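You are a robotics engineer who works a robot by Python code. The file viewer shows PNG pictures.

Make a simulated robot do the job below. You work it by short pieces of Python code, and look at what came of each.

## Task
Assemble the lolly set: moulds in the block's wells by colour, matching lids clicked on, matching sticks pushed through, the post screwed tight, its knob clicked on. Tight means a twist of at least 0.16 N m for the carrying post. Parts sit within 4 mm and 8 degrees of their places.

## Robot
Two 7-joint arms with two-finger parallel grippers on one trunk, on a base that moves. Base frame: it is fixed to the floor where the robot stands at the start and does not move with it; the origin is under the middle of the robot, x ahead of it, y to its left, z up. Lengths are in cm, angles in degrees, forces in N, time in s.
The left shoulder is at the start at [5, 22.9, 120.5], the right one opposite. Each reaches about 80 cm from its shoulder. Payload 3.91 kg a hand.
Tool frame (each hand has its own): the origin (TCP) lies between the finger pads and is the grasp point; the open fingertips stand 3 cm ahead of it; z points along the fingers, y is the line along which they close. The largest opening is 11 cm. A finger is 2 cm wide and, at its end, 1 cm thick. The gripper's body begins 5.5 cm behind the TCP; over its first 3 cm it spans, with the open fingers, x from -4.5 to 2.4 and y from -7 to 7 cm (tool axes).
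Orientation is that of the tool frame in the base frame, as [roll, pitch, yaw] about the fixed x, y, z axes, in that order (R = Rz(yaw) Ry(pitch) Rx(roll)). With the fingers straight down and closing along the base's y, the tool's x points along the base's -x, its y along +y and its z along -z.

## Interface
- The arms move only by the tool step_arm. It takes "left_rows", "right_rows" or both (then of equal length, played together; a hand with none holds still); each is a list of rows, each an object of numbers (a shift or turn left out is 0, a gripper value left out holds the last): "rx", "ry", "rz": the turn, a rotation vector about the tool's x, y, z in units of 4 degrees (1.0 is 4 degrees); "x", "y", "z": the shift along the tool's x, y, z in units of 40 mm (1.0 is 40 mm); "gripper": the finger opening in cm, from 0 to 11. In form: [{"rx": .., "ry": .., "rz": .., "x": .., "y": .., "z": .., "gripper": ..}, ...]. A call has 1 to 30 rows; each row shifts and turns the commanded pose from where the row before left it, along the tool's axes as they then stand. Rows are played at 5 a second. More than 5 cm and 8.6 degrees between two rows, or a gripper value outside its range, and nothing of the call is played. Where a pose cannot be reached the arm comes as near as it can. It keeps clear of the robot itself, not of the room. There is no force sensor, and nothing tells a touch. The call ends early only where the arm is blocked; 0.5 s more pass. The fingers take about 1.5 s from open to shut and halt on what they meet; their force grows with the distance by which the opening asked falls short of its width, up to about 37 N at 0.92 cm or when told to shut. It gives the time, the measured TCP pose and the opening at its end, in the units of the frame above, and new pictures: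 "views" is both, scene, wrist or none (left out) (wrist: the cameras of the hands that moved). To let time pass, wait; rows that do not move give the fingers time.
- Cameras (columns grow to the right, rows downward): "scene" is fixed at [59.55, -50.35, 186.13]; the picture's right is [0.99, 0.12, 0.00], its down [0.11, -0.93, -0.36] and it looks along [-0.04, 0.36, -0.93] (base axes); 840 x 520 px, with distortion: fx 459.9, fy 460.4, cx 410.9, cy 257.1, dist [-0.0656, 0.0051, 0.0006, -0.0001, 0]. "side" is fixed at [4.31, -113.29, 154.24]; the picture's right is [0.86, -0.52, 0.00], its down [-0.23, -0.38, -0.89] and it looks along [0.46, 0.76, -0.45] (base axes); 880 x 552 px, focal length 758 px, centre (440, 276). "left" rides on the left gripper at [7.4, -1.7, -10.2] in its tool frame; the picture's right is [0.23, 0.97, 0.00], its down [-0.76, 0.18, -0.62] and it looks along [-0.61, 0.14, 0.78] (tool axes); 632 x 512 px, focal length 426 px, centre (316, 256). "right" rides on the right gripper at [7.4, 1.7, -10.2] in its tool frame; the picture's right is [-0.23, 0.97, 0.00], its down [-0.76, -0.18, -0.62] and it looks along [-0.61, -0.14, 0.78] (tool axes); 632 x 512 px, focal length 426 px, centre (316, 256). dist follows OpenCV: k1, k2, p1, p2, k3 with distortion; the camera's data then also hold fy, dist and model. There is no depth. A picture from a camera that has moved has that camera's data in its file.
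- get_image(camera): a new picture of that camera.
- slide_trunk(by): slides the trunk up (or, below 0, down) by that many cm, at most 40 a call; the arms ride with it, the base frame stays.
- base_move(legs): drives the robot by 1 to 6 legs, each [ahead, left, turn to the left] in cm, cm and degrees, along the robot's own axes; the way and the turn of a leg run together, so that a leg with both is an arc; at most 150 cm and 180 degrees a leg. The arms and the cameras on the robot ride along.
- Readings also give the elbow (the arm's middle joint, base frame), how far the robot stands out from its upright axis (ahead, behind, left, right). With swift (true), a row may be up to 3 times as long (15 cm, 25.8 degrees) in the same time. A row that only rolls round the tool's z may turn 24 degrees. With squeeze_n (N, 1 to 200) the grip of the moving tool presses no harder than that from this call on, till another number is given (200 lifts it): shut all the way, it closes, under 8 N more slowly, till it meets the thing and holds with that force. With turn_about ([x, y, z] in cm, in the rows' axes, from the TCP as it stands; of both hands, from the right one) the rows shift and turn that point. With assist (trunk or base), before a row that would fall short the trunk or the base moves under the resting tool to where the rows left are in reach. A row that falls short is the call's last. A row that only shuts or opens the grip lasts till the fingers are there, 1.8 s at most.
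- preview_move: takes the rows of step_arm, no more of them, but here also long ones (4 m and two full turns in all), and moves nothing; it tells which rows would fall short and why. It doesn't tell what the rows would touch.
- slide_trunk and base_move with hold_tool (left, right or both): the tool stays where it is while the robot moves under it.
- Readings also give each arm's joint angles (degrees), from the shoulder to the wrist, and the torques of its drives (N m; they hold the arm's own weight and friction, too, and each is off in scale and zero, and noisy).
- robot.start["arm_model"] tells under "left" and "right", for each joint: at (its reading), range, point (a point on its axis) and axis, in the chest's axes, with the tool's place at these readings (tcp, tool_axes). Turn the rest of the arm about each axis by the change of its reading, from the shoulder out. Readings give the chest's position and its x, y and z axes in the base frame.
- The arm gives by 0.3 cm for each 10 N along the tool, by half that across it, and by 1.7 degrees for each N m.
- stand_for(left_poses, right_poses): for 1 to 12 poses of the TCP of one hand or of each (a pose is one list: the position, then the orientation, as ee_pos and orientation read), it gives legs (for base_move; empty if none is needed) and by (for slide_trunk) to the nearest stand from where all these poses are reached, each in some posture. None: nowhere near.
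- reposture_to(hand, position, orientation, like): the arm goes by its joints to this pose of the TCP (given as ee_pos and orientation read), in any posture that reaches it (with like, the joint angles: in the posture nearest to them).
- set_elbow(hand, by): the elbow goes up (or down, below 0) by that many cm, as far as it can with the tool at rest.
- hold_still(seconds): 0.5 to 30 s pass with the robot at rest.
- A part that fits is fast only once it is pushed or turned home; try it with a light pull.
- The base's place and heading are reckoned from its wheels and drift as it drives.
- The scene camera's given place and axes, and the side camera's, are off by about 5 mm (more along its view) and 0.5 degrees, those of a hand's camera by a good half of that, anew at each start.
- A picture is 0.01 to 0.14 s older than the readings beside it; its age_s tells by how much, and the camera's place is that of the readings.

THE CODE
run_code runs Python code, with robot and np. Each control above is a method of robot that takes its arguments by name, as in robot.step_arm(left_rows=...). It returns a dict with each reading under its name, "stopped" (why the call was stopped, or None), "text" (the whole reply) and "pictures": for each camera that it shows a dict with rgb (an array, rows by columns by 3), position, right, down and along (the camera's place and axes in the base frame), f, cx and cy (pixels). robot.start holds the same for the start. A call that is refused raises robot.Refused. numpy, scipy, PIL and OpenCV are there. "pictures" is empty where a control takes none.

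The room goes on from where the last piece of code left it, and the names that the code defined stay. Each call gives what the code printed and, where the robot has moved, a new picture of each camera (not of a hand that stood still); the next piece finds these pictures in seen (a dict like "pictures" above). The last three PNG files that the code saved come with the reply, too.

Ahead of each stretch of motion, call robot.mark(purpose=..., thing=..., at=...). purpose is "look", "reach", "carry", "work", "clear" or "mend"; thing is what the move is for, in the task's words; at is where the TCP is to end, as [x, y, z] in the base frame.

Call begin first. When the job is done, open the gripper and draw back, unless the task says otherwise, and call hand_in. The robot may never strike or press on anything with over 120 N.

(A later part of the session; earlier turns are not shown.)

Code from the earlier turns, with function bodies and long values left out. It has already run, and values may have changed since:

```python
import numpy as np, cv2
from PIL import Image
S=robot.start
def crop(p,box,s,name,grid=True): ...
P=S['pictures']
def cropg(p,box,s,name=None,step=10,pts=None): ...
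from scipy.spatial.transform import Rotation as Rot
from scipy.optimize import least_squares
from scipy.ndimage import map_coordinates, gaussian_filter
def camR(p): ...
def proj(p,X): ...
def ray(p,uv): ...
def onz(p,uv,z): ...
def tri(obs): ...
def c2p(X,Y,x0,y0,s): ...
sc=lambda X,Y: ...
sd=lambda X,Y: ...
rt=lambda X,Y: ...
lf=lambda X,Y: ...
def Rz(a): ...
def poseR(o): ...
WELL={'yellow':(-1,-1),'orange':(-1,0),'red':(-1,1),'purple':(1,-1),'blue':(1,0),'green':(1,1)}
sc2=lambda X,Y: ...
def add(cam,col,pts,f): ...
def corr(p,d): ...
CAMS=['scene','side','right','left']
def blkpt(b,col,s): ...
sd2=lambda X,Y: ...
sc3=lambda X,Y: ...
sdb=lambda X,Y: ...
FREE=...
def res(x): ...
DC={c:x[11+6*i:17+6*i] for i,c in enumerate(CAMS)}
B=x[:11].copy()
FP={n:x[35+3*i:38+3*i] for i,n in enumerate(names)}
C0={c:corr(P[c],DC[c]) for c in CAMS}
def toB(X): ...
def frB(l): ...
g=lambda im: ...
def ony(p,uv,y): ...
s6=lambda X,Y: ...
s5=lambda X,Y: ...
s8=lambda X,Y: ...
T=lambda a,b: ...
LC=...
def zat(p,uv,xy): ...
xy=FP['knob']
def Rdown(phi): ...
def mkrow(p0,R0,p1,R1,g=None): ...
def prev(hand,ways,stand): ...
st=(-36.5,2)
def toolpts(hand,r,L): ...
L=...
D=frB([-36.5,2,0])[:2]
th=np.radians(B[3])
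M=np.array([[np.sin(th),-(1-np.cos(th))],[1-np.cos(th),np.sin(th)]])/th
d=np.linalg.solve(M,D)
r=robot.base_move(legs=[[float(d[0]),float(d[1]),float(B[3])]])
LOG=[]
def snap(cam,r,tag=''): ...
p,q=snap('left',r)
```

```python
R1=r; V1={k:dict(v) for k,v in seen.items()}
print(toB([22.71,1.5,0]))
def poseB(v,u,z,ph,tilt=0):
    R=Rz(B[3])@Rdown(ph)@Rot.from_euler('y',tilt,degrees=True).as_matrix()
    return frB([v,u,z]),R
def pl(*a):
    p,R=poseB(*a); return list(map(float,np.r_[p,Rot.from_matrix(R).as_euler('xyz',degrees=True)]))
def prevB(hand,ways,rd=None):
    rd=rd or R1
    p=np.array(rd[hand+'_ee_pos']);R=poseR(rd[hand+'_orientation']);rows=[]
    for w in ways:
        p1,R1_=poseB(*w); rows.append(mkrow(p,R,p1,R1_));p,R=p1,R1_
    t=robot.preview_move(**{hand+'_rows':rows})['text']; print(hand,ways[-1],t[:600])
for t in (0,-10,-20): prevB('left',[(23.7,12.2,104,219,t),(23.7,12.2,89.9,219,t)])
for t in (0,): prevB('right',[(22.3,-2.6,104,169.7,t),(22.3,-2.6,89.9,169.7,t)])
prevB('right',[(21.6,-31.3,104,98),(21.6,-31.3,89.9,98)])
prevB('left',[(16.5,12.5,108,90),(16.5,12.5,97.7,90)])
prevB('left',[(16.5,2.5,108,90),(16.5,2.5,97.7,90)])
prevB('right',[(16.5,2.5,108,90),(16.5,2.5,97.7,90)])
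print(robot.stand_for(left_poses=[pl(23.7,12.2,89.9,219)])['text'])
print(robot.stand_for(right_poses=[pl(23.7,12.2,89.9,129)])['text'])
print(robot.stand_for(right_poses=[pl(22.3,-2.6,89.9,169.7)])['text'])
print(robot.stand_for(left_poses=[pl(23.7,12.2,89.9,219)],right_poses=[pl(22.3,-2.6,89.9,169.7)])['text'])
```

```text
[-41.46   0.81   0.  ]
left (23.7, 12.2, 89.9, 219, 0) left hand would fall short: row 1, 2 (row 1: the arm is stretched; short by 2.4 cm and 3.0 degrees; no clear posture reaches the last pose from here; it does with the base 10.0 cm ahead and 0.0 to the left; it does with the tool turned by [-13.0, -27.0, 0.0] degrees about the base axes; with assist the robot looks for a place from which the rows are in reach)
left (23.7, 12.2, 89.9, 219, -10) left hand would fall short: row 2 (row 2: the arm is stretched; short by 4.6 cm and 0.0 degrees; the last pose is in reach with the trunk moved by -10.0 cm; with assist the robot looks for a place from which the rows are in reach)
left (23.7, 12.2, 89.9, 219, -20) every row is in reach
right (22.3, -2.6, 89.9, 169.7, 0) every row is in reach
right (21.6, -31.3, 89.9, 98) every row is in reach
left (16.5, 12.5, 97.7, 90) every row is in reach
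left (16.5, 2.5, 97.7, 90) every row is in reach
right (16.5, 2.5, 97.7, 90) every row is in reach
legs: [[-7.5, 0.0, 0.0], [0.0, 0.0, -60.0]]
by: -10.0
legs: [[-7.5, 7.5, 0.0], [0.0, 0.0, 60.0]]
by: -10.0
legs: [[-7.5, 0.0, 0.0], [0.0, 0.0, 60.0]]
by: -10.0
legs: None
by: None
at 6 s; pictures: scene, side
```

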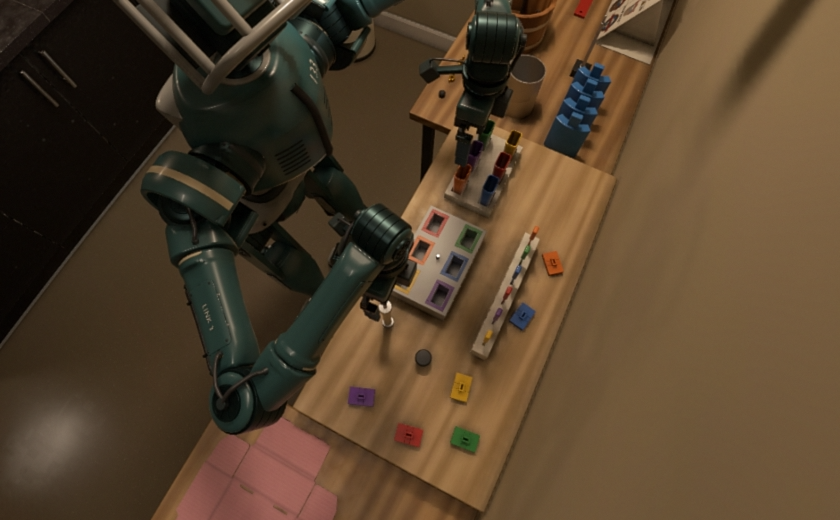

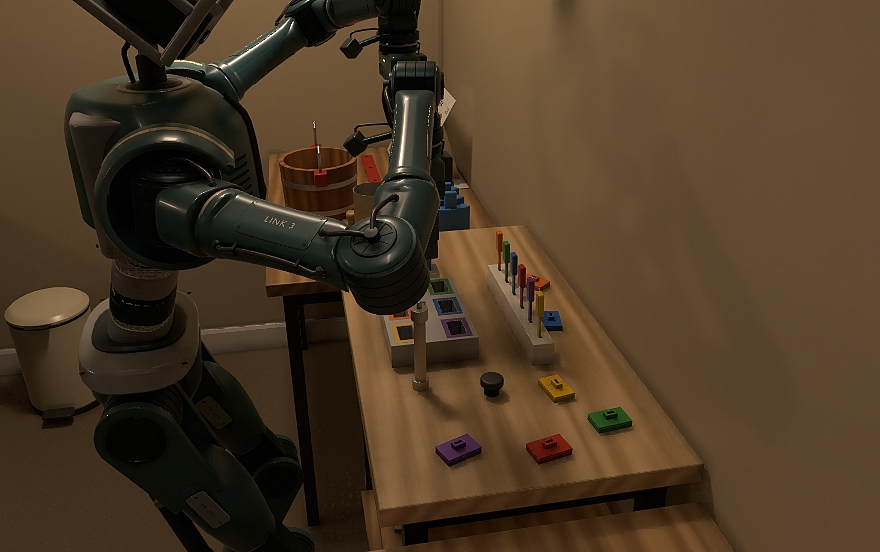

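```python
AM=S['arm_model']
def fk(hand,q):
    m=AM[hand]; R=np.eye(3); t=np.zeros(3); pts=[]
    for i in range(7):
        a=np.array(m['axis'][i]);a/=np.linalg.norm(a); p=np.array(m['point'][i]); pts.append(R@p+t)
        Ri=Rot.from_rotvec(a*np.radians(q[i]-m['at'][i])).as_matrix()
        t=R@(p-Ri@p)+t; R=R@Ri
    return R@np.array(m['tcp'])+t, R@np.array(m['tool_axes']).T, np.array(pts)
for e in (2,10,20,30,40,50):
    q=list(AM['left']['at']);q[3]=e; p,R,pts=fk('left',q); print(e,np.linalg.norm(pts[5]-pts[1]))
for hand,w in [('left',(12,12.2,95,180)),('left',(16,12.2,95,180)),('left',(19,12.2,95,180)),('left',(21,12.2,95,180)),('left',(10,-20,100,180)),('left',(0,-30,100,180)),('left',(-10,-40,100,180)),('left',(-20,-45,100,180)),('left',(10,55,100,180)),('left',(10,65,100,180)),('left',(0,75,100,180)),('right',(16,-2.6,95,180)),('right',(19,-2.6,95,180)),('right',(21,-2.6,95,180))]:
    print(hand,w,robot.stand_for(**{hand+'_poses':[pl(*w)]})['text'].replace('\n',' '))
print('back',[ony(C0['side'],q,1.5) for q in [(66,130),(80,370),(96,440)]])
```

```text
2 61.067220006351825
10 61.12293224473735
20 60.77403001703251
30 59.96272614403163
40 58.69520032565893
50 56.98110789256729
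left (12, 12.2, 95, 180) legs: [[-7.5, 0.0, 0.0], [0.0, 0.0, -30.0]] by: 0.0
left (16, 12.2, 95, 180) legs: [[-7.5, -7.5, 0.0], [0.0, 0.0, -30.0]] by: 0.0
left (19, 12.2, 95, 180) legs: [[-7.5, 0.0, 0.0], [0.0, 0.0, -60.0]] by: 0.0
left (21, 12.2, 95, 180) legs: [[-7.5, 0.0, 0.0], [0.0, 0.0, -60.0]] by: 0.0
left (10, -20, 100, 180) legs: [[-7.5, -15.0, 0.0], [0.0, 0.0, -30.0]] by: 0.0
left (0, -30, 100, 180) legs: [[-7.5, -22.5, 0.0], [0.0, 0.0, -15.0]] by: 0.0
left (-10, -40, 100, 180) legs: [[-7.5, -22.5, 0.0], [0.0, 0.0, -15.0]] by: -10.0
left (-20, -45, 100, 180) legs: [[-15.0, -30.0, 0.0], [0.0, 0.0, -15.0]] by: 0.0
left (10, 55, 100, 180) legs: [[-7.5, 22.5, 0.0], [0.0, 0.0, -30.0]] by: 0.0
left (10, 65, 100, 180) legs: [[-7.5, 22.5, 0.0], [0.0, 0.0, -30.0]] by: 0.0
left (0, 75, 100, 180) legs: [[-7.5, 22.5, 0.0], [0.0, 0.0, -30.0]] by: 0.0
right (16, -2.6, 95, 180) legs: [[-7.5, 7.5, 0.0], [0.0, 0.0, 30.0]] by: 0.0
right (19, -2.6, 95, 180) legs: [[-7.5, 0.0, 0.0], [0.0, 0.0, 60.0]] by: 0.0
right (21, -2.6, 95, 180) legs: [[-7.5, 0.0, 0.0], [0.0, 0.0, 60.0]] by: 0.0
back [array([ 13.47,   1.5 , 124.91]), array([ 7.7 ,  1.5 , 87.27]), array([ 7.4 ,  1.5 , 73.57])]
at 6 s; pictures: scene, side
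```

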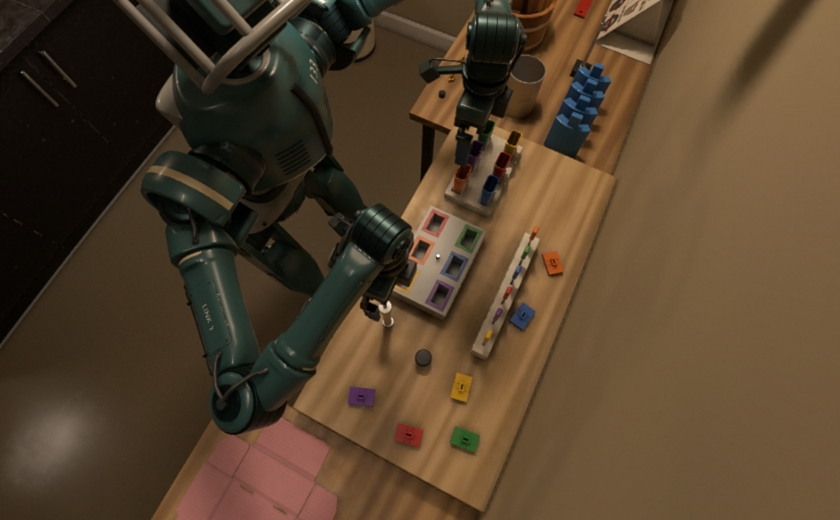

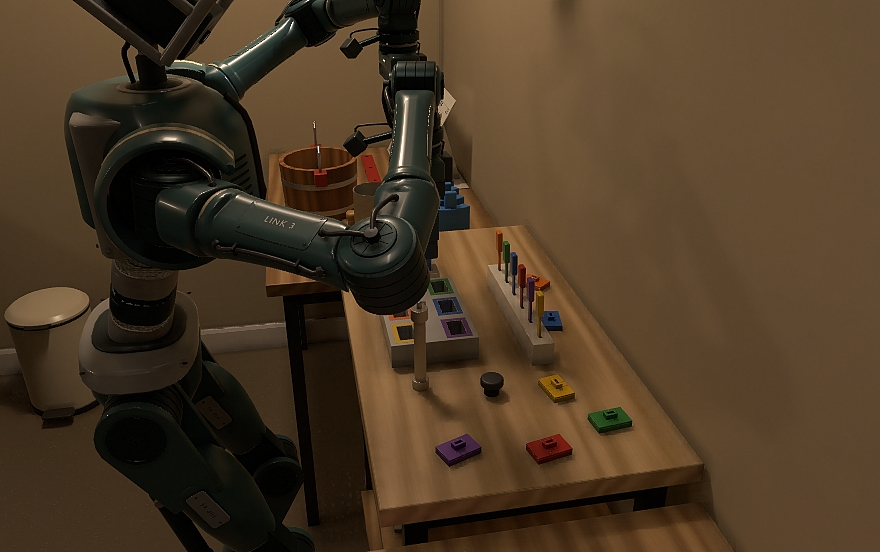

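```python
def samp(img,uv):
    return np.stack([map_coordinates(img[...,c],[uv[...,1],uv[...,0]],order=1,mode='nearest') for c in range(img.shape[2])],-1)
def fimg(p):
    if 'F' not in p: p['F']=gaussian_filter(p['rgb'].astype(np.float32),(0.6,0.6,0))
    return p['F']
def hsv(c):
    c=np.asarray(c,np.float32); return cv2.cvtColor(c.reshape(-1,1,3)/255.,cv2.COLOR_RGB2HSV).reshape(c.shape)
HUE={'red':(2,14),'orange':(22,9),'yellow':(43,9),'green':(112,35),'blue':(218,22),'purple':(292,32)}
def iscol(c,col,smin=0.28):
    h=hsv(c); d=np.abs((h[...,0]-HUE[col][0]+180)%360-180)
    return (d<HUE[col][1])&(h[...,1]>smin)&(h[...,2]>0.2)
def rectpts(hv,hu,n=8,m=0.12):
    # points and outward normals on a rectangle
    t=np.linspace(-1+2*m,1-2*m,n); X=[];N=[]
    for s in(-1,1):
        X+=[(s*hv,a*hu,0) for a in t];N+=[(s,0,0)]*n
        X+=[(a*hv,s*hu,0) for a in t];N+=[(0,s,0)]*n
    return np.array(X,float),np.array(N,float)
def normals2d(cam,X,N,Tn=None):
    uv=proj(cam,X); 
    if Tn is None: Tn=np.cross([0,0,1.],N)
    t=proj(cam,X+0.05*Tn)-uv; t/=np.linalg.norm(t,axis=1)[:,None]; n=np.c_[-t[:,1],t[:,0]]
    o=proj(cam,X+0.05*N)-uv; n*=np.sign((o*n).sum(1))[:,None]; return uv,n
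def edges(p,uv,n,rng,col=None,mode='sat',thr=6,inside=2.0):
    F=fimg(p); s=np.arange(-rng-1,rng+1.01,0.25); pr=samp(F,uv[:,None,:]+s[None,:,None]*n[:,None,:])
    d=pr[:,4:]-pr[:,:-4]; ss=s[2:-2]
    if mode=='sat':
        ch=pr-pr.mean(-1,keepdims=True); ch=np.linalg.norm(ch,axis=-1); gm=-(ch[:,4:]-ch[:,:-4]); gm=np.where(gm>0,np.linalg.norm(d,axis=-1),0)
    elif mode=='abs': gm=np.linalg.norm(d,axis=-1)
    elif mode=='up': gm=d.sum(-1)/1.7
    elif mode=='down': gm=-d.sum(-1)/1.7
    k=gm.argmax(1); ok=(k>0)&(k<len(ss)-1); k=np.clip(k,1,len(ss)-2); i=np.arange(len(k))
    a,b,c=gm[i,k-1],gm[i,k],gm[i,k+1]
    # centroid of the peak
    W=np.clip(gm-0.6*b[:,None],0,None)*(np.abs(ss[None]-ss[k][:,None])<=1.3); off=(W*ss).sum(1)/np.maximum(W.sum(1),1e-6)
    q=uv+off[:,None]*n; ok&=b>thr
    H,Wd=F.shape[:2]; ok&=(q[:,0]>3)&(q[:,0]<Wd-4)&(q[:,1]>3)&(q[:,1]<H-4)
    if col: ok&=iscol(samp(F,q-inside*n),col)
    return q,ok
def frames(b):
    out={}
    X,N=rectpts(b[6],b[7]); R=Rz(b[3])
    for col,(i,j) in WELL.items(): out[col]=(np.array(b[:3])+(X+[i*b[4],j*b[5],0])@R.T,N@R.T)
    return out
def frame_obs(p,cam,b,rng):
    O=[]
    for col,(X,N) in frames(b).items():
        if ((X-cam['position'])@cam['along']).min()<3: continue
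        uv,n=normals2d(cam,X,N); q,ok=edges(p,uv,n,rng,col,'sat',inside=1.5)
        o=hsv(samp(fimg(p),q+2.2*n)); ok&=(o[:,1]<0.38)&(o[:,2]>0.3)
        if ok.sum()>=3: O.append((col,np.where(ok)[0],q[ok],n[ok]))
    return O
def frame_res(cam,b,O):
    Fm=frames(b); return np.concatenate([((proj(cam,Fm[col][0][i])-q)*n).sum(1) for col,i,q,n in O]) if O else np.zeros(0)
def overlay(p,pts,box=None,s=3,name='a.png',gam=1.0,pts2=None):
    rgb=p['rgb'] if gam==1 else np.clip(255*(p['rgb']/255.)**gam,0,255).astype(np.uint8)
    H,W=rgb.shape[:2]
    if box is None:
        a=np.array(pts); box=(int(max(0,a[:,0].min()-15)),int(max(0,a[:,1].min()-15)),int(min(W,a[:,0].max()+15)),int(min(H,a[:,1].max()+15)))
        s=max(1,min(12,int(1000/max(box[2]-box[0],box[3]-box[1]))))
    im=cropg(rgb,box,s,None,20)
    for Q,c in((pts,(0,255,255)),(pts2,(255,0,255))):
        if Q is None: continue
        for q in Q: cv2.circle(im,(int((q[0]-box[0]+.5)*s*16),int((q[1]-box[1]+.5)*s*16)),22,c,-1,cv2.LINE_AA,4)
    if name: Image.fromarray(im).save(name)
    return im
for h in ('left','right'):
    cam=corr(V1[h],DC[h]); overlay(V1[h],np.concatenate([proj(cam,X) for X,N in frames(B).values()]),(0,0,632,300),2,h+'.png')
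```

```text
at 6 s; pictures: left.png, right.png
```

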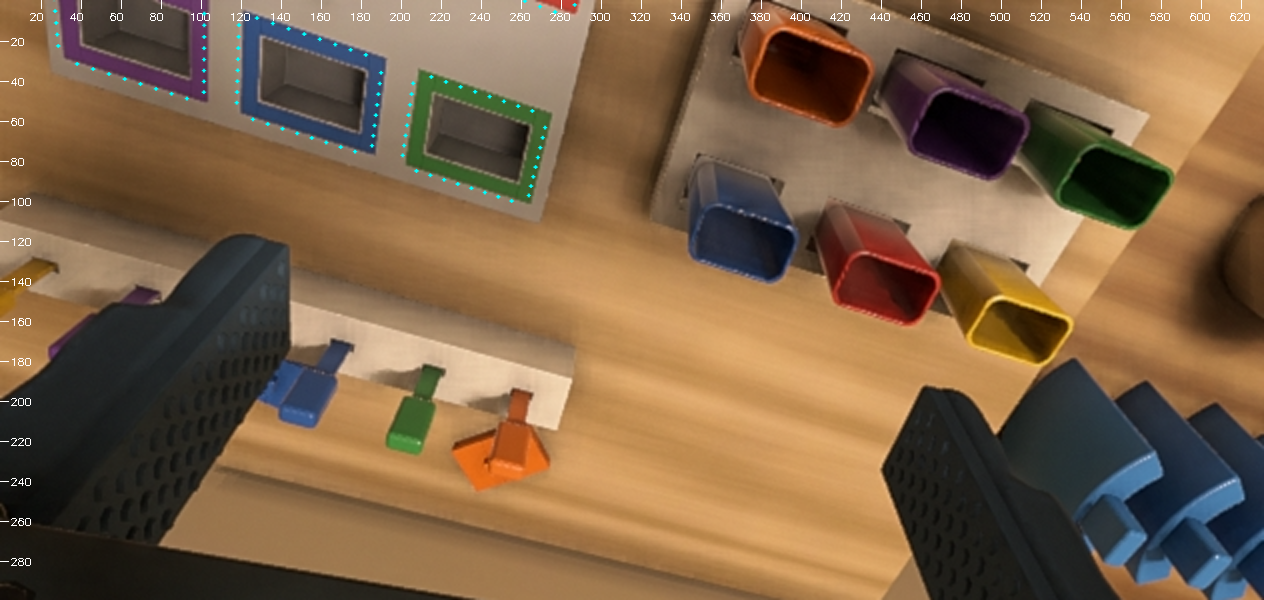

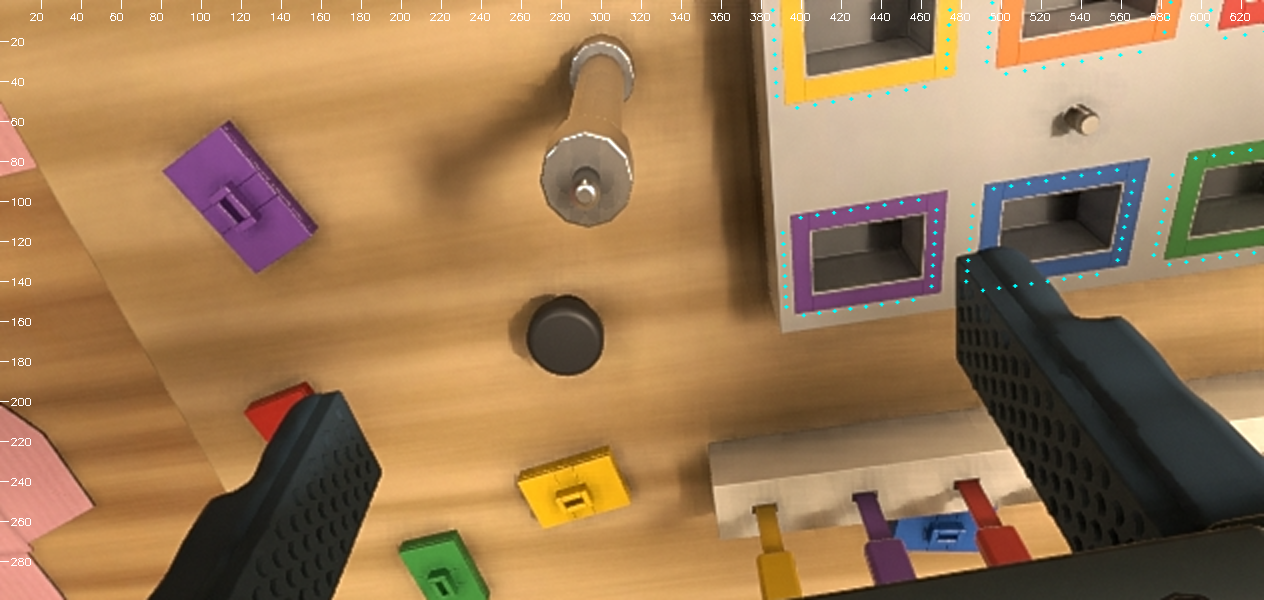

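```python
from scipy.spatial.transform import Slerp
CMD={h:[np.array(R1[h+'_ee_pos'],float),poseR(R1[h+'_orientation'])] for h in('left','right')}
GR={'left':11.,'right':11.}
def dense(p0,R0,ways,rad):
    ps=[p0]+[w[0] for w in ways]; Rs=[R0]+[w[1] for w in ways]
    seg=[max(np.linalg.norm(ps[i+1]-ps[i]),0.5*np.degrees(Rot.from_matrix(Rs[i].T@Rs[i+1]).magnitude()),1e-4) for i in range(len(ways))]
    s=np.r_[0,np.cumsum(seg)]; ps=np.array(ps); sl=Slerp(s,Rot.from_matrix(np.array(Rs)))
    lin=lambda t:np.array([np.interp(t,s,ps[:,k]) for k in range(3)])
    rr=[min(rad,seg[i-1]*(0.5 if i>1 else .9),seg[i]*(0.5 if i<len(seg)-1 else .9)) for i in range(1,len(seg))]
    def f(t):
        t=min(max(t,0),s[-1]); p=lin(t)
        for i,r_ in enumerate(rr,1):
            if abs(t-s[i])<r_:
                a=(t-s[i]+r_)/(2*r_); p=(1-a)**2*lin(s[i]-r_)+2*a*(1-a)*ps[i]+a*a*lin(s[i]+r_)
        return p,sl(t).as_matrix()
    return f,s[-1]
def profile(L,vmax,acc,v0=None,v1=None,n=None):
    # arc lengths at the rows: eases in and out
    v0=v0 or acc*0.6; v1=v1 or acc*0.5
    x=np.linspace(0,L,400); v=np.minimum(vmax,np.minimum(np.sqrt(v0**2+2*acc*x),np.sqrt(v1**2+2*acc*0.6*(L-x))))
    t=np.r_[0,np.cumsum(np.diff(x)/(0.5*(v[1:]+v[:-1])))]; n=n or max(1,int(np.ceil(t[-1])))
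    return np.interp(np.linspace(0,t[-1],n+1)[1:],t,x)
def plan(hand,ways,vmax=3.6,acc=1.2,rad=4,grip=None,gat=0,n=None,v0=None,v1=None):
    p,R=CMD[hand]; f,L=dense(p,R,ways,rad); rows=[]; ss=profile(L,vmax,acc,v0,v1,n); poses=[]
    for t in ss:
        p1,R1_=f(t); rows.append(mkrow(p,R,p1,R1_,grip if (grip is not None and t>=gat-1e-9) else None)); p,R=p1,R1_; poses.append((p,R))
    return rows,poses
HIST=[]; LAST={}
def play(pl_,views='wrist',**kw):
    global LAST
    args={h+'_rows':v[0] for h,v in pl_.items()}
    r=robot.step_arm(views=views,**args,**kw); LAST=r
    for h,v in pl_.items():
        CMD[h]=list(v[1][-1])
        for row in v[0]:
            if 'gripper' in row: GR[h]=row['gripper']
        p=np.array(r[h+'_ee_pos']);R=poseR(r[h+'_orientation'])
        e=(p-CMD[h][0])@Rz(B[3]); er=np.degrees(Rot.from_matrix(R@CMD[h][1].T).as_rotvec())@Rz(B[3])
        print(h,'t',r['time_s'],'at',toB(p),'err',e,er,'w',r[h+'_width'],'q',r[h+'_joint angles'],'chest z',r['chest position'][2])
        HIST.append((h,r['time_s'],CMD[h][0].copy(),CMD[h][1].copy(),p,R,r[h+'_joint torques'],r[h+'_joint angles']))
        if h in r['pictures']:
            pic=dict(r['pictures'][h]); pic.update(hand=h,cmd=(CMD[h][0].copy(),CMD[h][1].copy()),meas=(p,R),w=r[h+'_width'],t=r['time_s']); LOG.append(pic)
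    if r['stopped']: print('STOPPED',r['stopped']); raise RuntimeError(r['text'])
    return r
def go(hand,ways,views='wrist',sq=None,**kw):
    a=plan(hand,ways,**kw); k={} if sq is None else {'squeeze_n':sq}
    return play({hand:a},views,**k)
def go2(wl,wr,kl={},kr={},views='wrist'):
    n=max(len(plan('left',wl,**kl)[0]),len(plan('right',wr,**kr)[0]))
    return play({'left':plan('left',wl,n=n,**kl),'right':plan('right',wr,n=n,**kr)},views)
def grip(hand,w,sq=None,views='wrist'):
    k={} if sq is None else {'squeeze_n':sq}
    return play({hand:([{'gripper':float(w)}],[tuple(CMD[hand])])},views,**k)
def mark(purpose,thing,pose): robot.mark(purpose=purpose,thing=thing,at=[round(float(a),1) for a in pose[0]])
for h in('left','right'):
    pic=V1[h]; pic.update(hand=h,cmd=tuple(CMD[h]),meas=tuple(CMD[h]),w=11.,t=6.4); LOG.append(pic)
    print(h,toB(CMD[h][0]))
wl=[poseB(-3.5,20.2,101.5,180)]
wr=[poseB(-1,-30,111,130),poseB(-1,-33.2,99,111.6)]
a=plan('left',wl);b=plan('right',wr); n=max(len(a[0]),len(b[0])); print(n)
print(robot.preview_move(left_rows=plan('left',wl,n=n)[0],right_rows=plan('right',wr,n=n)[0])['text'])
mark('reach','orange mould',wl[-1])
r=go2(wl,wr,dict(grip=5.8),dict(grip=3.2))
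```

```text
left [ -1.59  13.28 121.33]
right [ -3.22 -15.67 113.22]
14
every row is in reach
left t 9.6 at [ -3.65  20.14 101.52] err [-0.15 -0.06  0.02] [-0.1   0.   -0.23] w 5.79 q [97.9, 46.3, -99.2, 118.0, 93.3, -84.3, 66.4] chest z 120.52
right t 9.6 at [ -0.75 -33.1   98.87] err [ 0.25  0.1  -0.13] [-0.06 -0.13 -0.03] w 3.26 q [76.6, 79.5, -80.3, 115.8, -93.9, 87.9, -70.9] chest z 120.52
at 10 s; pictures: scene, right, left, side
```

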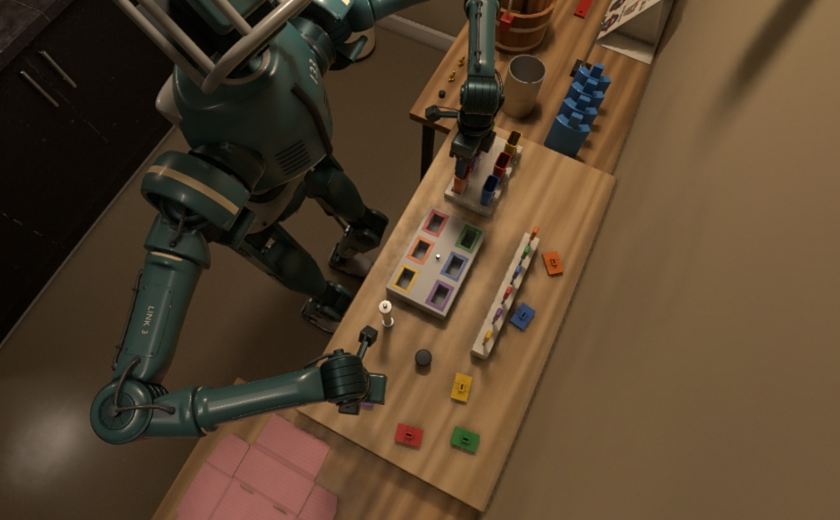

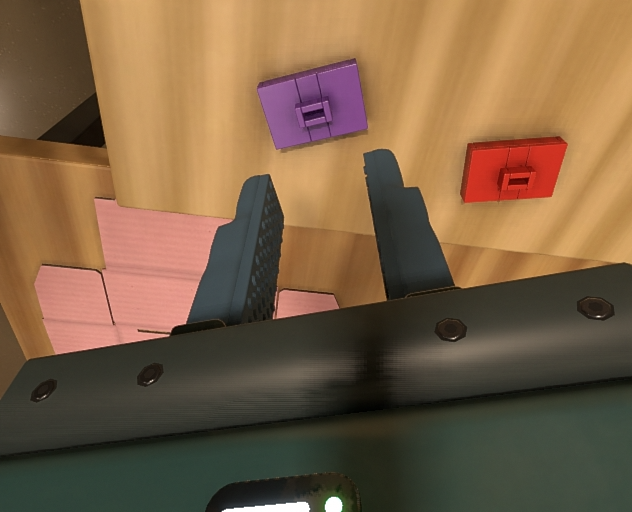

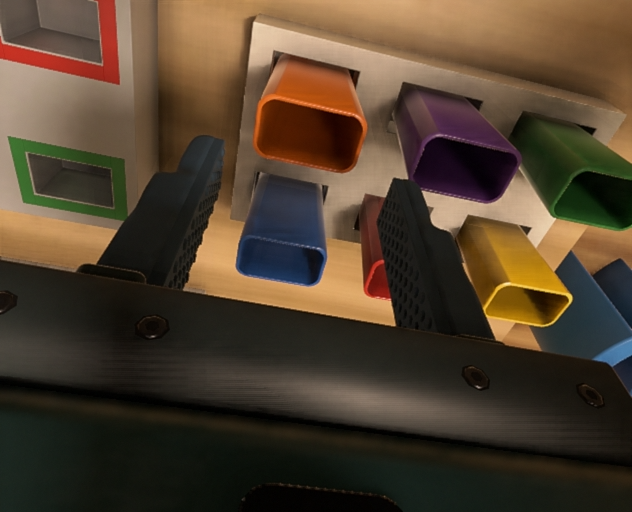

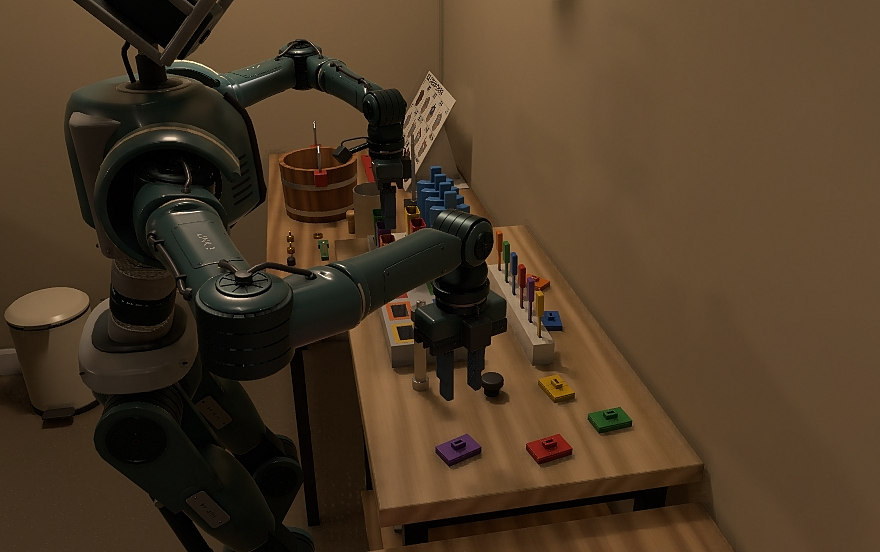

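```python
def mount(pic):
    p,R=pic['meas']; return R.T@(pic['position']-p), camR(pic)@R
for pic in LOG: print(pic['hand'],np.round(mount(pic)[0],3),np.round(np.degrees(Rot.from_matrix(mount(pic)[1]).as_rotvec()),2),pic['age_s'])
for h in('left','right'):
    p=np.array(S[h+'_ee_pos']);R=poseR(S[h+'_orientation']); print(h,R.T@(P[h]['position']-p),np.degrees(Rot.from_matrix(camR(P[h])@R).as_rotvec()))
def nommount(h):
    s=-1 if h=='left' else 1
    al=np.array([-7.35,-1.72*s,9.47]); al=np.array([-0.607,-0.142*s,0.782]); al/=np.linalg.norm(al)
    rt_=np.cross(al,[0,0,1.]); rt_/=np.linalg.norm(rt_); dn=np.cross(al,rt_)
    return dict(position=np.array([7.35,1.7*s,-10.24]),right=rt_,down=dn,along=al,f=426.2,cx=316.,cy=256.)
print(nommount('left'))
ims=[]
for pic in LOG:
    m=nommount(pic['hand']); w=pic['w']/2; row=[]
    for s in(-1,1):
        pts=proj(m,[(1,s*w,3),(-1,s*w,3),(1,s*w,0),(-1,s*w,0),(1,s*(w+1),3)]); c=pts[:2].mean(0).astype(int)
        row.append(cropg(g(pic['rgb']),(c[0]-40,c[1]-35,c[0]+40,c[1]+45),7,None,10,pts))
    ims.append(np.hstack(row))
Image.fromarray(np.vstack([ims[0],ims[2]])).save('a.png');Image.fromarray(np.vstack([ims[1],ims[3]])).save('b.png')
```

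```text
left [  7.3   -1.68 -10.28] [ 32.49  25.91 -73.89] 0.017
right [  7.23   1.85 -10.24] [ 27.56  34.54 -98.64] 0.038
left [  7.12  -1.68 -10.36] [ 32.41  25.72 -73.84] 0.031
right [  7.47   1.71 -10.22] [ 27.46  34.65 -98.66] 0.019
left [  7.22  -1.82 -10.3 ] [ 32.58  25.69 -73.82]
right [  7.3    1.63 -10.25] [ 27.41  34.54 -98.66]
{'position': array([  7.35,  -1.7 , -10.24]), 'right': array([ 0.23,  0.97, -0.  ]), 'down': array([-0.76,  0.18, -0.62]), 'along': array([-0.61,  0.14,  0.78]), 'f': 426.2, 'cx': 316.0, 'cy': 256.0}
at 10 s; pictures: a.png, b.png
```

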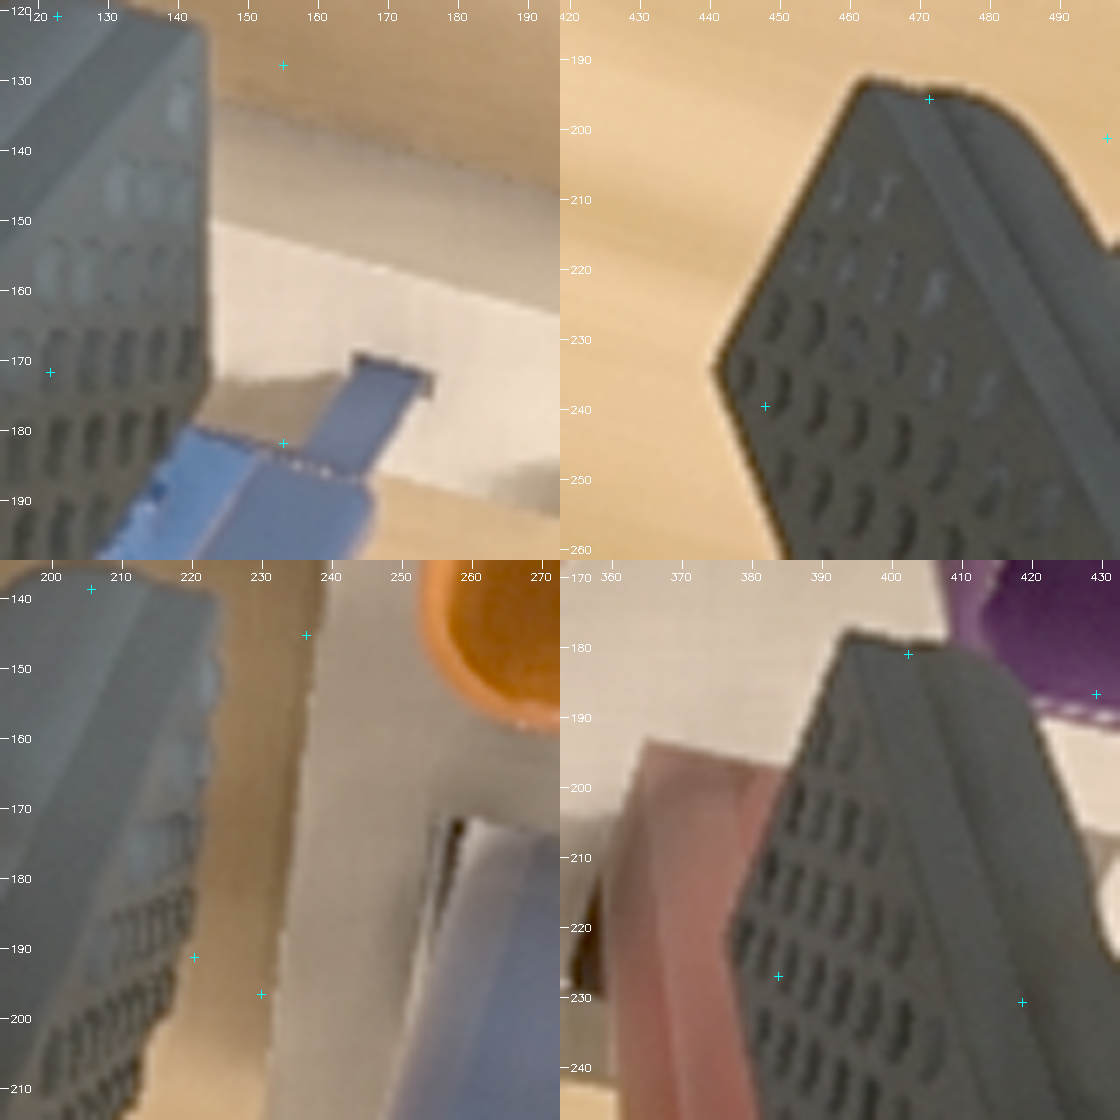

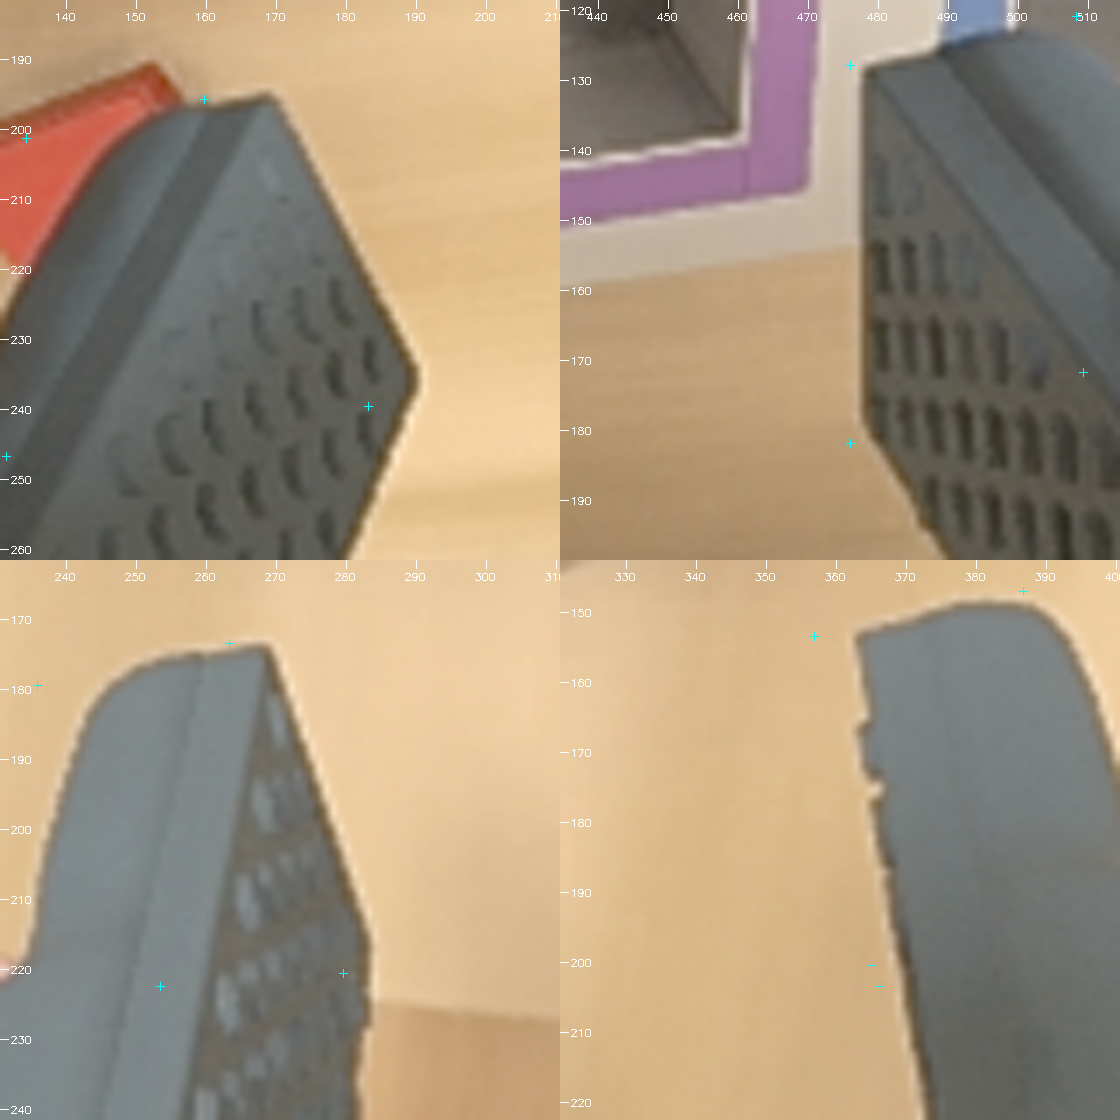

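```python
def rrect(a,b,r,n=6,nc=2):
    X=[];N=[]
    for s in(-1,1):
        for t in np.linspace(-1,1,n+2): X.append((s*a,t*(b-r),0));N.append((s,0,0))
        for t in np.linspace(-1,1,max(3,n-2)): X.append((t*(a-r),s*b,0));N.append((0,s,0))
    for sx in(-1,1):
        for sy in(-1,1):
            for t in np.radians(np.linspace(0,90,nc+2)[1:-1]):
                d=np.array([sx*np.cos(t),sy*np.sin(t),0]); X.append(np.array([sx*(a-r),sy*(b-r),0])+r*d);N.append(d)
    return np.array(X,float),np.array(N,float)
RIM=[1.17,2.03,0.45]
def rim(m,dims=None):
    X,N=rrect(*(RIM if dims is None else dims)); R=Rz(m[3]); return X@R.T+m[:3],N@R.T
def rim_obs(p,cam,m,col,rng,dims=None):
    X,N=rim(m,dims)
    if ((X-cam['position'])@cam['along']).min()<3: return None
    uv,n=normals2d(cam,X,N); q,ok=edges(p,uv,n,rng,None,'up',thr=3)
    h=hsv(samp(fimg(p),q+0.8*n)); d=np.abs((h[:,0]-HUE[col][0]+180)%360-180); ok&=(d<HUE[col][1]+4)&(h[:,1]>0.25)&(h[:,2]>0.22)
    h=hsv(samp(fimg(p),q-1.5*n)); ok&=(h[:,1]>0.4)
    return (np.where(ok)[0],q[ok],n[ok]) if ok.sum()>=12 else None
FING={'left':[(11.0,-1,1,(144,122)),(11.0,-1,-1,(144.5,175)),(11.0,1,1,(461.5,192.3)),(11.0,1,-1,(440,234.5)),(5.8,-1,1,(224,139)),(5.8,1,1,(393,177)),(5.8,1,-1,(376,222))],
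'right':[(11.0,-1,1,(169.5,194.7)),(11.0,-1,-1,(190.5,236)),(11.0,1,1,(477.5,128.5)),(11.0,1,-1,(477.5,179.5)),(3.22,-1,1,(269,173.5)),(3.22,-1,-1,(283.7,216.5)),(3.22,1,1,(362.5,153))]}
NM={}
for h in('left','right'):
    s=-1 if h=='left' else 1
    Rm=Rot.from_rotvec(np.radians([32.5,25.8,-73.85] if h=='left' else [27.48,34.58,-98.65])).as_matrix()
    NM[h]=dict(position=np.array([7.35,1.7*s,-10.24]),right=Rm[0],down=Rm[1],along=Rm[2],f=426.2,cx=316.,cy=256.)
def fing_res(DCs,fp):
    return np.concatenate([(proj(corr(NM[h],DCs[h]),[sx*fp[0],sy*(w/2+fp[1]),fp[2]])[0]-uv) for h in FING for w,sy,sx,uv in FING[h]])
def r0(x):
    D={'left':x[:6],'right':x[6:12]}
    return np.r_[fing_res(D,x[12:])/0.6,x[:12]/np.tile([.2,.2,.3,.2,.2,.2],2),(x[12:]-[1,0,3])/[.1,.1,.05]]
so=least_squares(r0,np.r_[np.zeros(12),1,0,3]); print(so.x,so.fun[:28]*.6)
DC['left']=so.x[:6];DC['right']=so.x[6:12];FPAR=so.x[12:]
MO={c:np.r_[FP['m_'+c],B[3]] for c in WELL}
pic=LOG[2]; cam=corr(pic,DC['left'])
overlay(pic,np.concatenate([proj(cam,rim(m)[0]) for m in MO.values()]+[proj(cam,X) for X,N in frames(B).values()]),(0,0,632,340),2,'a.png')
```

```text
[ 0.34  0.21 -0.13 -0.03 -0.11  0.28 -0.17  0.11 -0.57  0.04  0.12 -0.05  0.97  0.08  3.03] [-0.32  0.17 -0.06 -0.19  0.11 -0.42 -0.34  0.    0.15  0.81  0.53 -0.05  0.04 -0.36 -0.43 -0.2  -0.14 -0.18  0.03  0.09 -0.16 -0.25  0.3  -0.42  0.4   0.84
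 -0.07  0.18]
at 10 s; pictures: a.png
```

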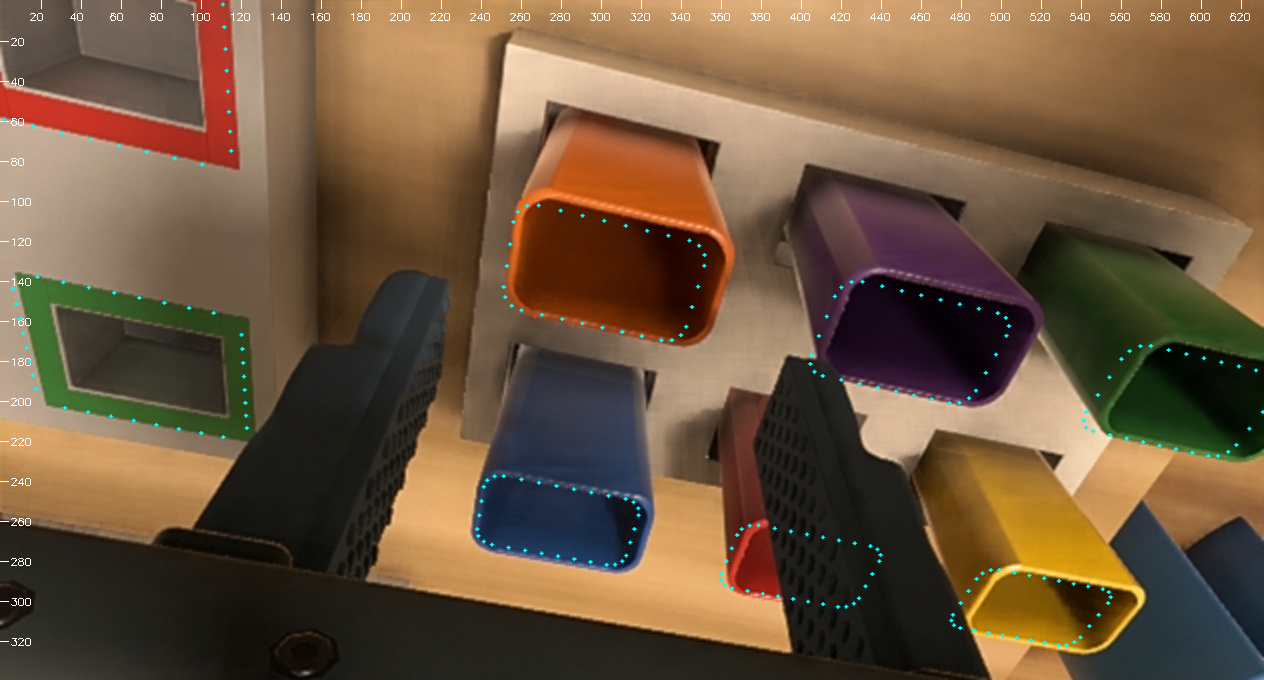

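```python
class Fit:
    def __init__(s): s.v={};s.pri={};s.terms=[]
    def add(s,n,val,sig=None,mean=None):
        s.v[n]=np.array(val,float).copy()
        if sig is not None: s.pri[n]=(np.array(val if mean is None else mean,float).copy(),np.array(sig,float))
    def term(s,deps,fn): s.terms.append((deps,fn))
    def solve(s,it=6,c=1.5):
        idx={};k=0
        for n,v in s.v.items(): idx[n]=np.arange(k,k+len(v));k+=len(v)
        for _ in range(it):
            H=np.eye(k)*1e-6;gv=np.zeros(k);s.rs=[]
            for deps,fn in s.terms:
                a=[s.v[d] for d in deps]; r=fn(*a); s.rs.append(r)
                if len(r)==0: continue
                J=[]
                for i,d in enumerate(deps):
                    for j in range(len(a[i])):
                        b=list(a);b[i]=a[i].copy();b[i][j]+=1e-4;J.append((fn(*b)-r)/1e-4)
                J=np.array(J).T; w=1/(1+(r/c)**2); ii=np.concatenate([idx[d] for d in deps])
                H[np.ix_(ii,ii)]+=J.T@(J*w[:,None]);gv[ii]+=J.T@(w*r)
            for n,(m,sg) in s.pri.items():
                H[idx[n],idx[n]]+=1/sg**2;gv[idx[n]]+=(s.v[n]-m)/sg**2
            dx=-np.linalg.solve(H,gv)
            for n in s.v: s.v[n]=s.v[n]+dx[idx[n]]
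        Ci=np.sqrt(np.diag(np.linalg.inv(H))); s.sd={n:Ci[idx[n]] for n in s.v}
def lite(p): return {k:p[k] for k in('position','right','down','along','f','cx','cy','fy','dist') if k in p}
def moved(p,o,c=np.array([61.3,-13.7,0])):
    q=lite(p);R=Rz(o[2]); q['position']=R@(p['position']-c)+c+[o[0],o[1],0]
    for k in('right','down','along'): q[k]=R@p[k]
    return q
ODO=np.zeros(3); B0=B.copy(); BK=B.copy()   # BK: the block as now estimated; B stays the frame for toB/frB
for c in CAMS: P[c].update(hand=c,start=True)
def camof(p,dc,dv,odo):
    q=corr(lite(p),dc+dv); return moved(q,odo) if p.get('start') else q
for c in MO: MO[c][1]+=0.3
BK[1]+=0.2; ODO[1]=0.2
def BA(views,rngs=(5,3,2),rims=True):
    global BK,ODO,RIM,FPAR
    for rng in rngs:
        F=Fit(); F.add('b',BK); F.add('odo',ODO,[.6,.6,.5],np.zeros(3)); F.add('fp',FPAR,[.1,.1,.05],[1,0,3]); F.add('rim',RIM,[.1,.1,.1]); F.pri['b']=(B0,np.array([2,2,2,2,1,1,1,1,.01,.01,.01]))
        for c in CAMS: F.add(c,DC[c],np.array([.35,.35,.5,.35,.35,.35])*(1 if c in('scene','side') else .65),np.zeros(6))
        for c in MO: F.add('m'+c,MO[c],[1,1,1,3])
        F.term(['left','right','fp'],lambda a,b,c:fing_res({'left':a,'right':b},c)/0.5)
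        for i,p in enumerate(views):
            h=p['hand']; vn='v%d'%i; F.add(vn,p.get('dv',np.zeros(6)),[1e-3]*6 if h in('scene','side') else [.06,.06,.06,.08,.08,.08],np.zeros(6))
            cam=camof(p,DC[h],F.v[vn],ODO); O=frame_obs(p,cam,BK,rng if h in('left','right') else min(rng,2))
            F.term([h,vn,'odo','b'],lambda dc,dv,o,b,p=p,O=O:frame_res(camof(p,dc,dv,o),b,O)/0.6)
            if rims and h=='left':
                for c in p.get('rack',MO):
                    o=rim_obs(p,cam,MO[c],c,rng)
                    if o: F.term([h,vn,'odo','m'+c,'rim'],lambda dc,dv,od,m,d,p=p,o=o:((proj(camof(p,dc,dv,od),rim(m,d)[0][o[0]])-o[1])*o[2]).sum(1)/0.8)
            if p.get('start') and h in('scene','side') and rims:
                for c in MO:
                    uv=dict(FREE['m_'+c])[h]; F.term([h,vn,'odo','m'+c],lambda dc,dv,od,m,p=p,uv=uv:(proj(camof(p,dc,dv,od),m[:3])[0]-uv)/0.5)
        F.solve(4)
        BK=F.v['b'];ODO=F.v['odo'];RIM=F.v['rim'];FPAR=F.v['fp']
        for c in CAMS: DC[c]=F.v[c]
        for c in MO: MO[c]=F.v['m'+c]
        for i,p in enumerate(views): p['dv']=F.v['v%d'%i]
    print('rms',np.sqrt(np.mean(np.concatenate(F.rs)**2)),'n',len(np.concatenate(F.rs)));print('block',BK,F.sd['b'][:4],toB(BK[:3]));print('odo',ODO,'rim',RIM,'fp',FPAR)
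    for c in CAMS: print(c,DC[c],F.sd[c])
    for i,p in enumerate(views): print(p['hand'],p['dv'])
    return F
F=BA([P[c] for c in CAMS]+LOG[:3],(6,4,2.5,2))
for c in MO: print(c,toB(MO[c][:3]),MO[c][3]-B[3],F.sd['m'+c])
def CAM(p): return camof(p,DC[p['hand']],p.get('dv',np.zeros(6)),ODO)
cam=CAM(LOG[2])
overlay(LOG[2],np.concatenate([proj(cam,rim(m)[0]) for m in MO.values()]+[proj(cam,X) for X,N in frames(BK).values()]),(0,0,632,340),2,'a.png')
```

```text
rms 0.3439768694056881 n 1023
block [ 61.25 -13.41  90.27 -20.     4.19   7.48   2.13   3.03   7.12  11.11   4.13] [0.06 0.05 0.1  0.08] [-0.14  0.24 90.27]
odo [-0.11  0.23  0.28] rim [1.2  2.1  0.57] fp [0.98 0.08 3.02]
scene [-0.1   0.25  0.18  0.25 -0.11  0.24] [0.3  0.29 0.25 0.16 0.17 0.13]
side [ 0.15  0.27 -0.09 -0.13  0.04 -0.09] [0.26 0.25 0.32 0.1  0.11 0.15]
right [-0.11  0.08 -0.6   0.2   0.35 -0.08] [0.03 0.05 0.06 0.13 0.11 0.07]
left [ 0.4   0.25 -0.15 -0.13  0.06  0.33] [0.03 0.04 0.06 0.11 0.09 0.06]
scene [-0.  0.  0.  0. -0.  0.]
side [ 0.  0. -0. -0.  0. -0.]
right [ 0.03  0.02 -0.03  0.01 -0.04 -0.  ]
left [-0.02 -0.02  0.01  0.    0.02 -0.01]
left [ 0.01 -0.03  0.02 -0.01 -0.02  0.02]
right [-0.02  0.04  0.03  0.04  0.08 -0.03]
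left [ 0.03 -0.   -0.03 -0.04  0.01  0.01]
yellow [ 3.12 34.2  95.04] 0.5074022984759061 [0.09 0.07 0.11 0.55]
orange [-3.78 20.18 95.08] 0.3824633153794075 [0.06 0.05 0.1  0.38]
red [ 3.2  27.26 94.97] 0.37739865895270697 [0.09 0.07 0.15 0.9 ]
purple [-3.81 27.17 95.05] 0.30500097685744976 [0.07 0.06 0.11 0.51]
blue [ 3.18 20.23 95.07] 0.43209158913596113 [0.09 0.05 0.12 0.95]
green [-3.86 34.13 95.09] 0.4438038614466997 [0.08 0.08 0.11 0.62]
at 10 s; pictures: a.png
```

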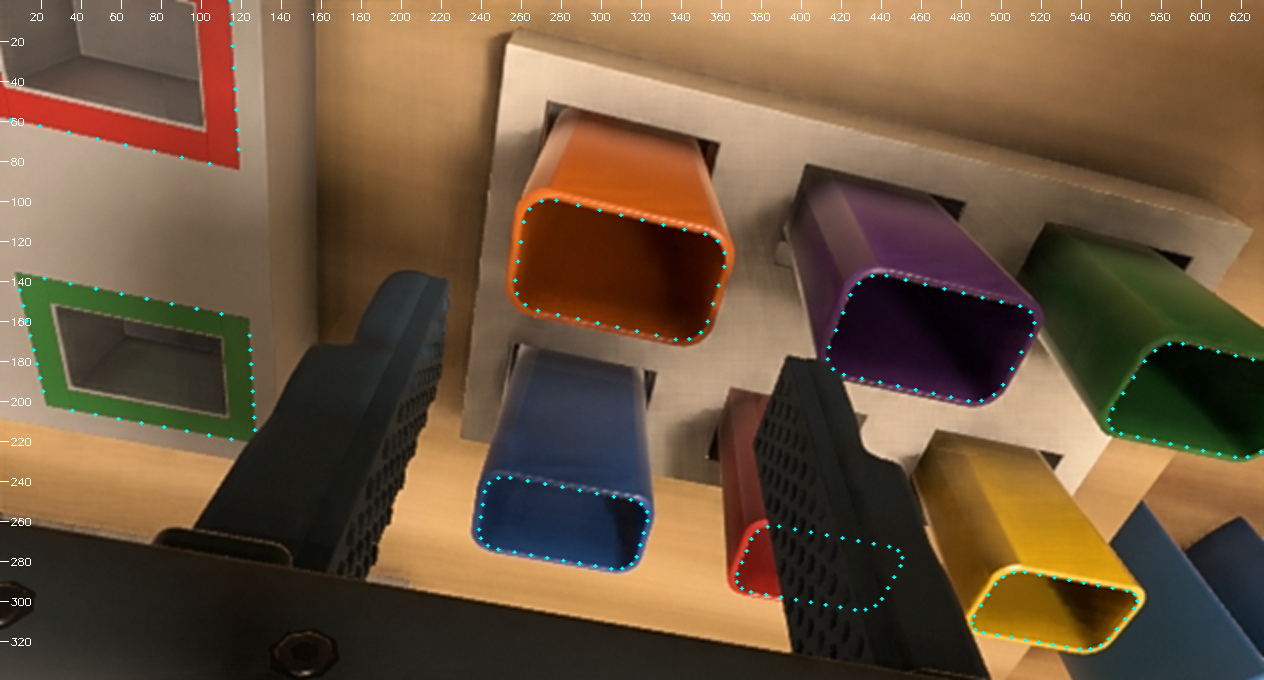

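```python
B=BK.copy()
def toolof(pic):
    m=NM[pic['hand']]; R=camR(pic).T@camR(m); return pic['position']-R@m['position'],R
def cmderr(pic):
    p,R=toolof(pic); return (p-pic['cmd'][0])@Rz(B[3]), np.degrees(Rot.from_matrix(R@pic['cmd'][1].T).as_rotvec())@Rz(B[3])
for pic in LOG: print(pic['hand'],*cmderr(pic))
for c in MO: print(c,toB(MO[c][:3]),MO[c][3]-B[3])
```

```text
left [0.06 0.01 0.04] [-0.05 -0.07 -0.07]
right [ 0.11  0.18 -0.  ] [ 0.07 -0.03  0.03]
left [ 0.06 -0.05  0.12] [-0.13  0.11 -0.2 ]
right [ 0.2   0.2  -0.15] [-0.1  -0.09 -0.06]
yellow [ 3.48 33.94 95.04] 0.1427413256460639
orange [-3.51 19.96 95.08] 0.017802342549565253
red [ 3.51 27.   94.97] 0.012737686122864744
purple [-3.5  26.95 95.05] -0.059659995972392466
blue [ 3.45 19.97 95.07] 0.0674306163061189
green [-3.5  33.91 95.09] 0.07914288861685748
at 10 s; pictures: none, as the robot has not moved
```

```python
OFF={'left':np.array([0.06,-0.03,0.1]),'right':np.array([0.17,0.19,-0.1])}
def tgt(h,v,u,z,ph): 
    o=OFF[h]; return poseB(v-o[0],u-o[1],z-o[2],ph)
def intool(pic,uv,axis,val):
    m=corr(NM[pic['hand']],DC[pic['hand']]); d=ray(m,uv); return m['position']+d*(val-m['position'][axis])/d[axis]
print('finger step',intool(LOG[3],(404,187),0,1.0),intool(LOG[3],(416,187),0,1.0),intool(LOG[3],(450,288),0,1.0))
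ZG=95.85
w=tgt('left',-3.5,19.96,ZG,180); mark('reach','orange mould',w)
go('left',[tgt('left',-3.5,19.96,99.5,180),w],grip=5.4,vmax=2,acc=0.8,rad=1)
r=grip('left',0,sq=20); print(cmderr(LOG[-1]))
```

```text
finger step [1.   2.7  0.23] [1.   3.03 0.1 ] [ 1.    2.98 -4.15]
left t 11.0 at [-3.44 19.96 95.76] err [ 0.12 -0.03  0.01] [-0.2 -0.1 -0.1] w 5.4 q [92.8, 45.5, -104.5, 117.3, 86.0, -77.9, 67.8] chest z 120.46
left t 11.8 at [-3.44 19.96 95.75] err [ 0.12 -0.03  0.  ] [-0.2 -0.1 -0.1] w 4.47 q [92.8, 45.6, -104.5, 117.4, 86.0, -77.9, 67.8] chest z 120.46
(array([ 0.13, -0.  ,  0.08]), array([-0.17,  0.05,  0.04]))
at 12 s; pictures: scene, left, side
```

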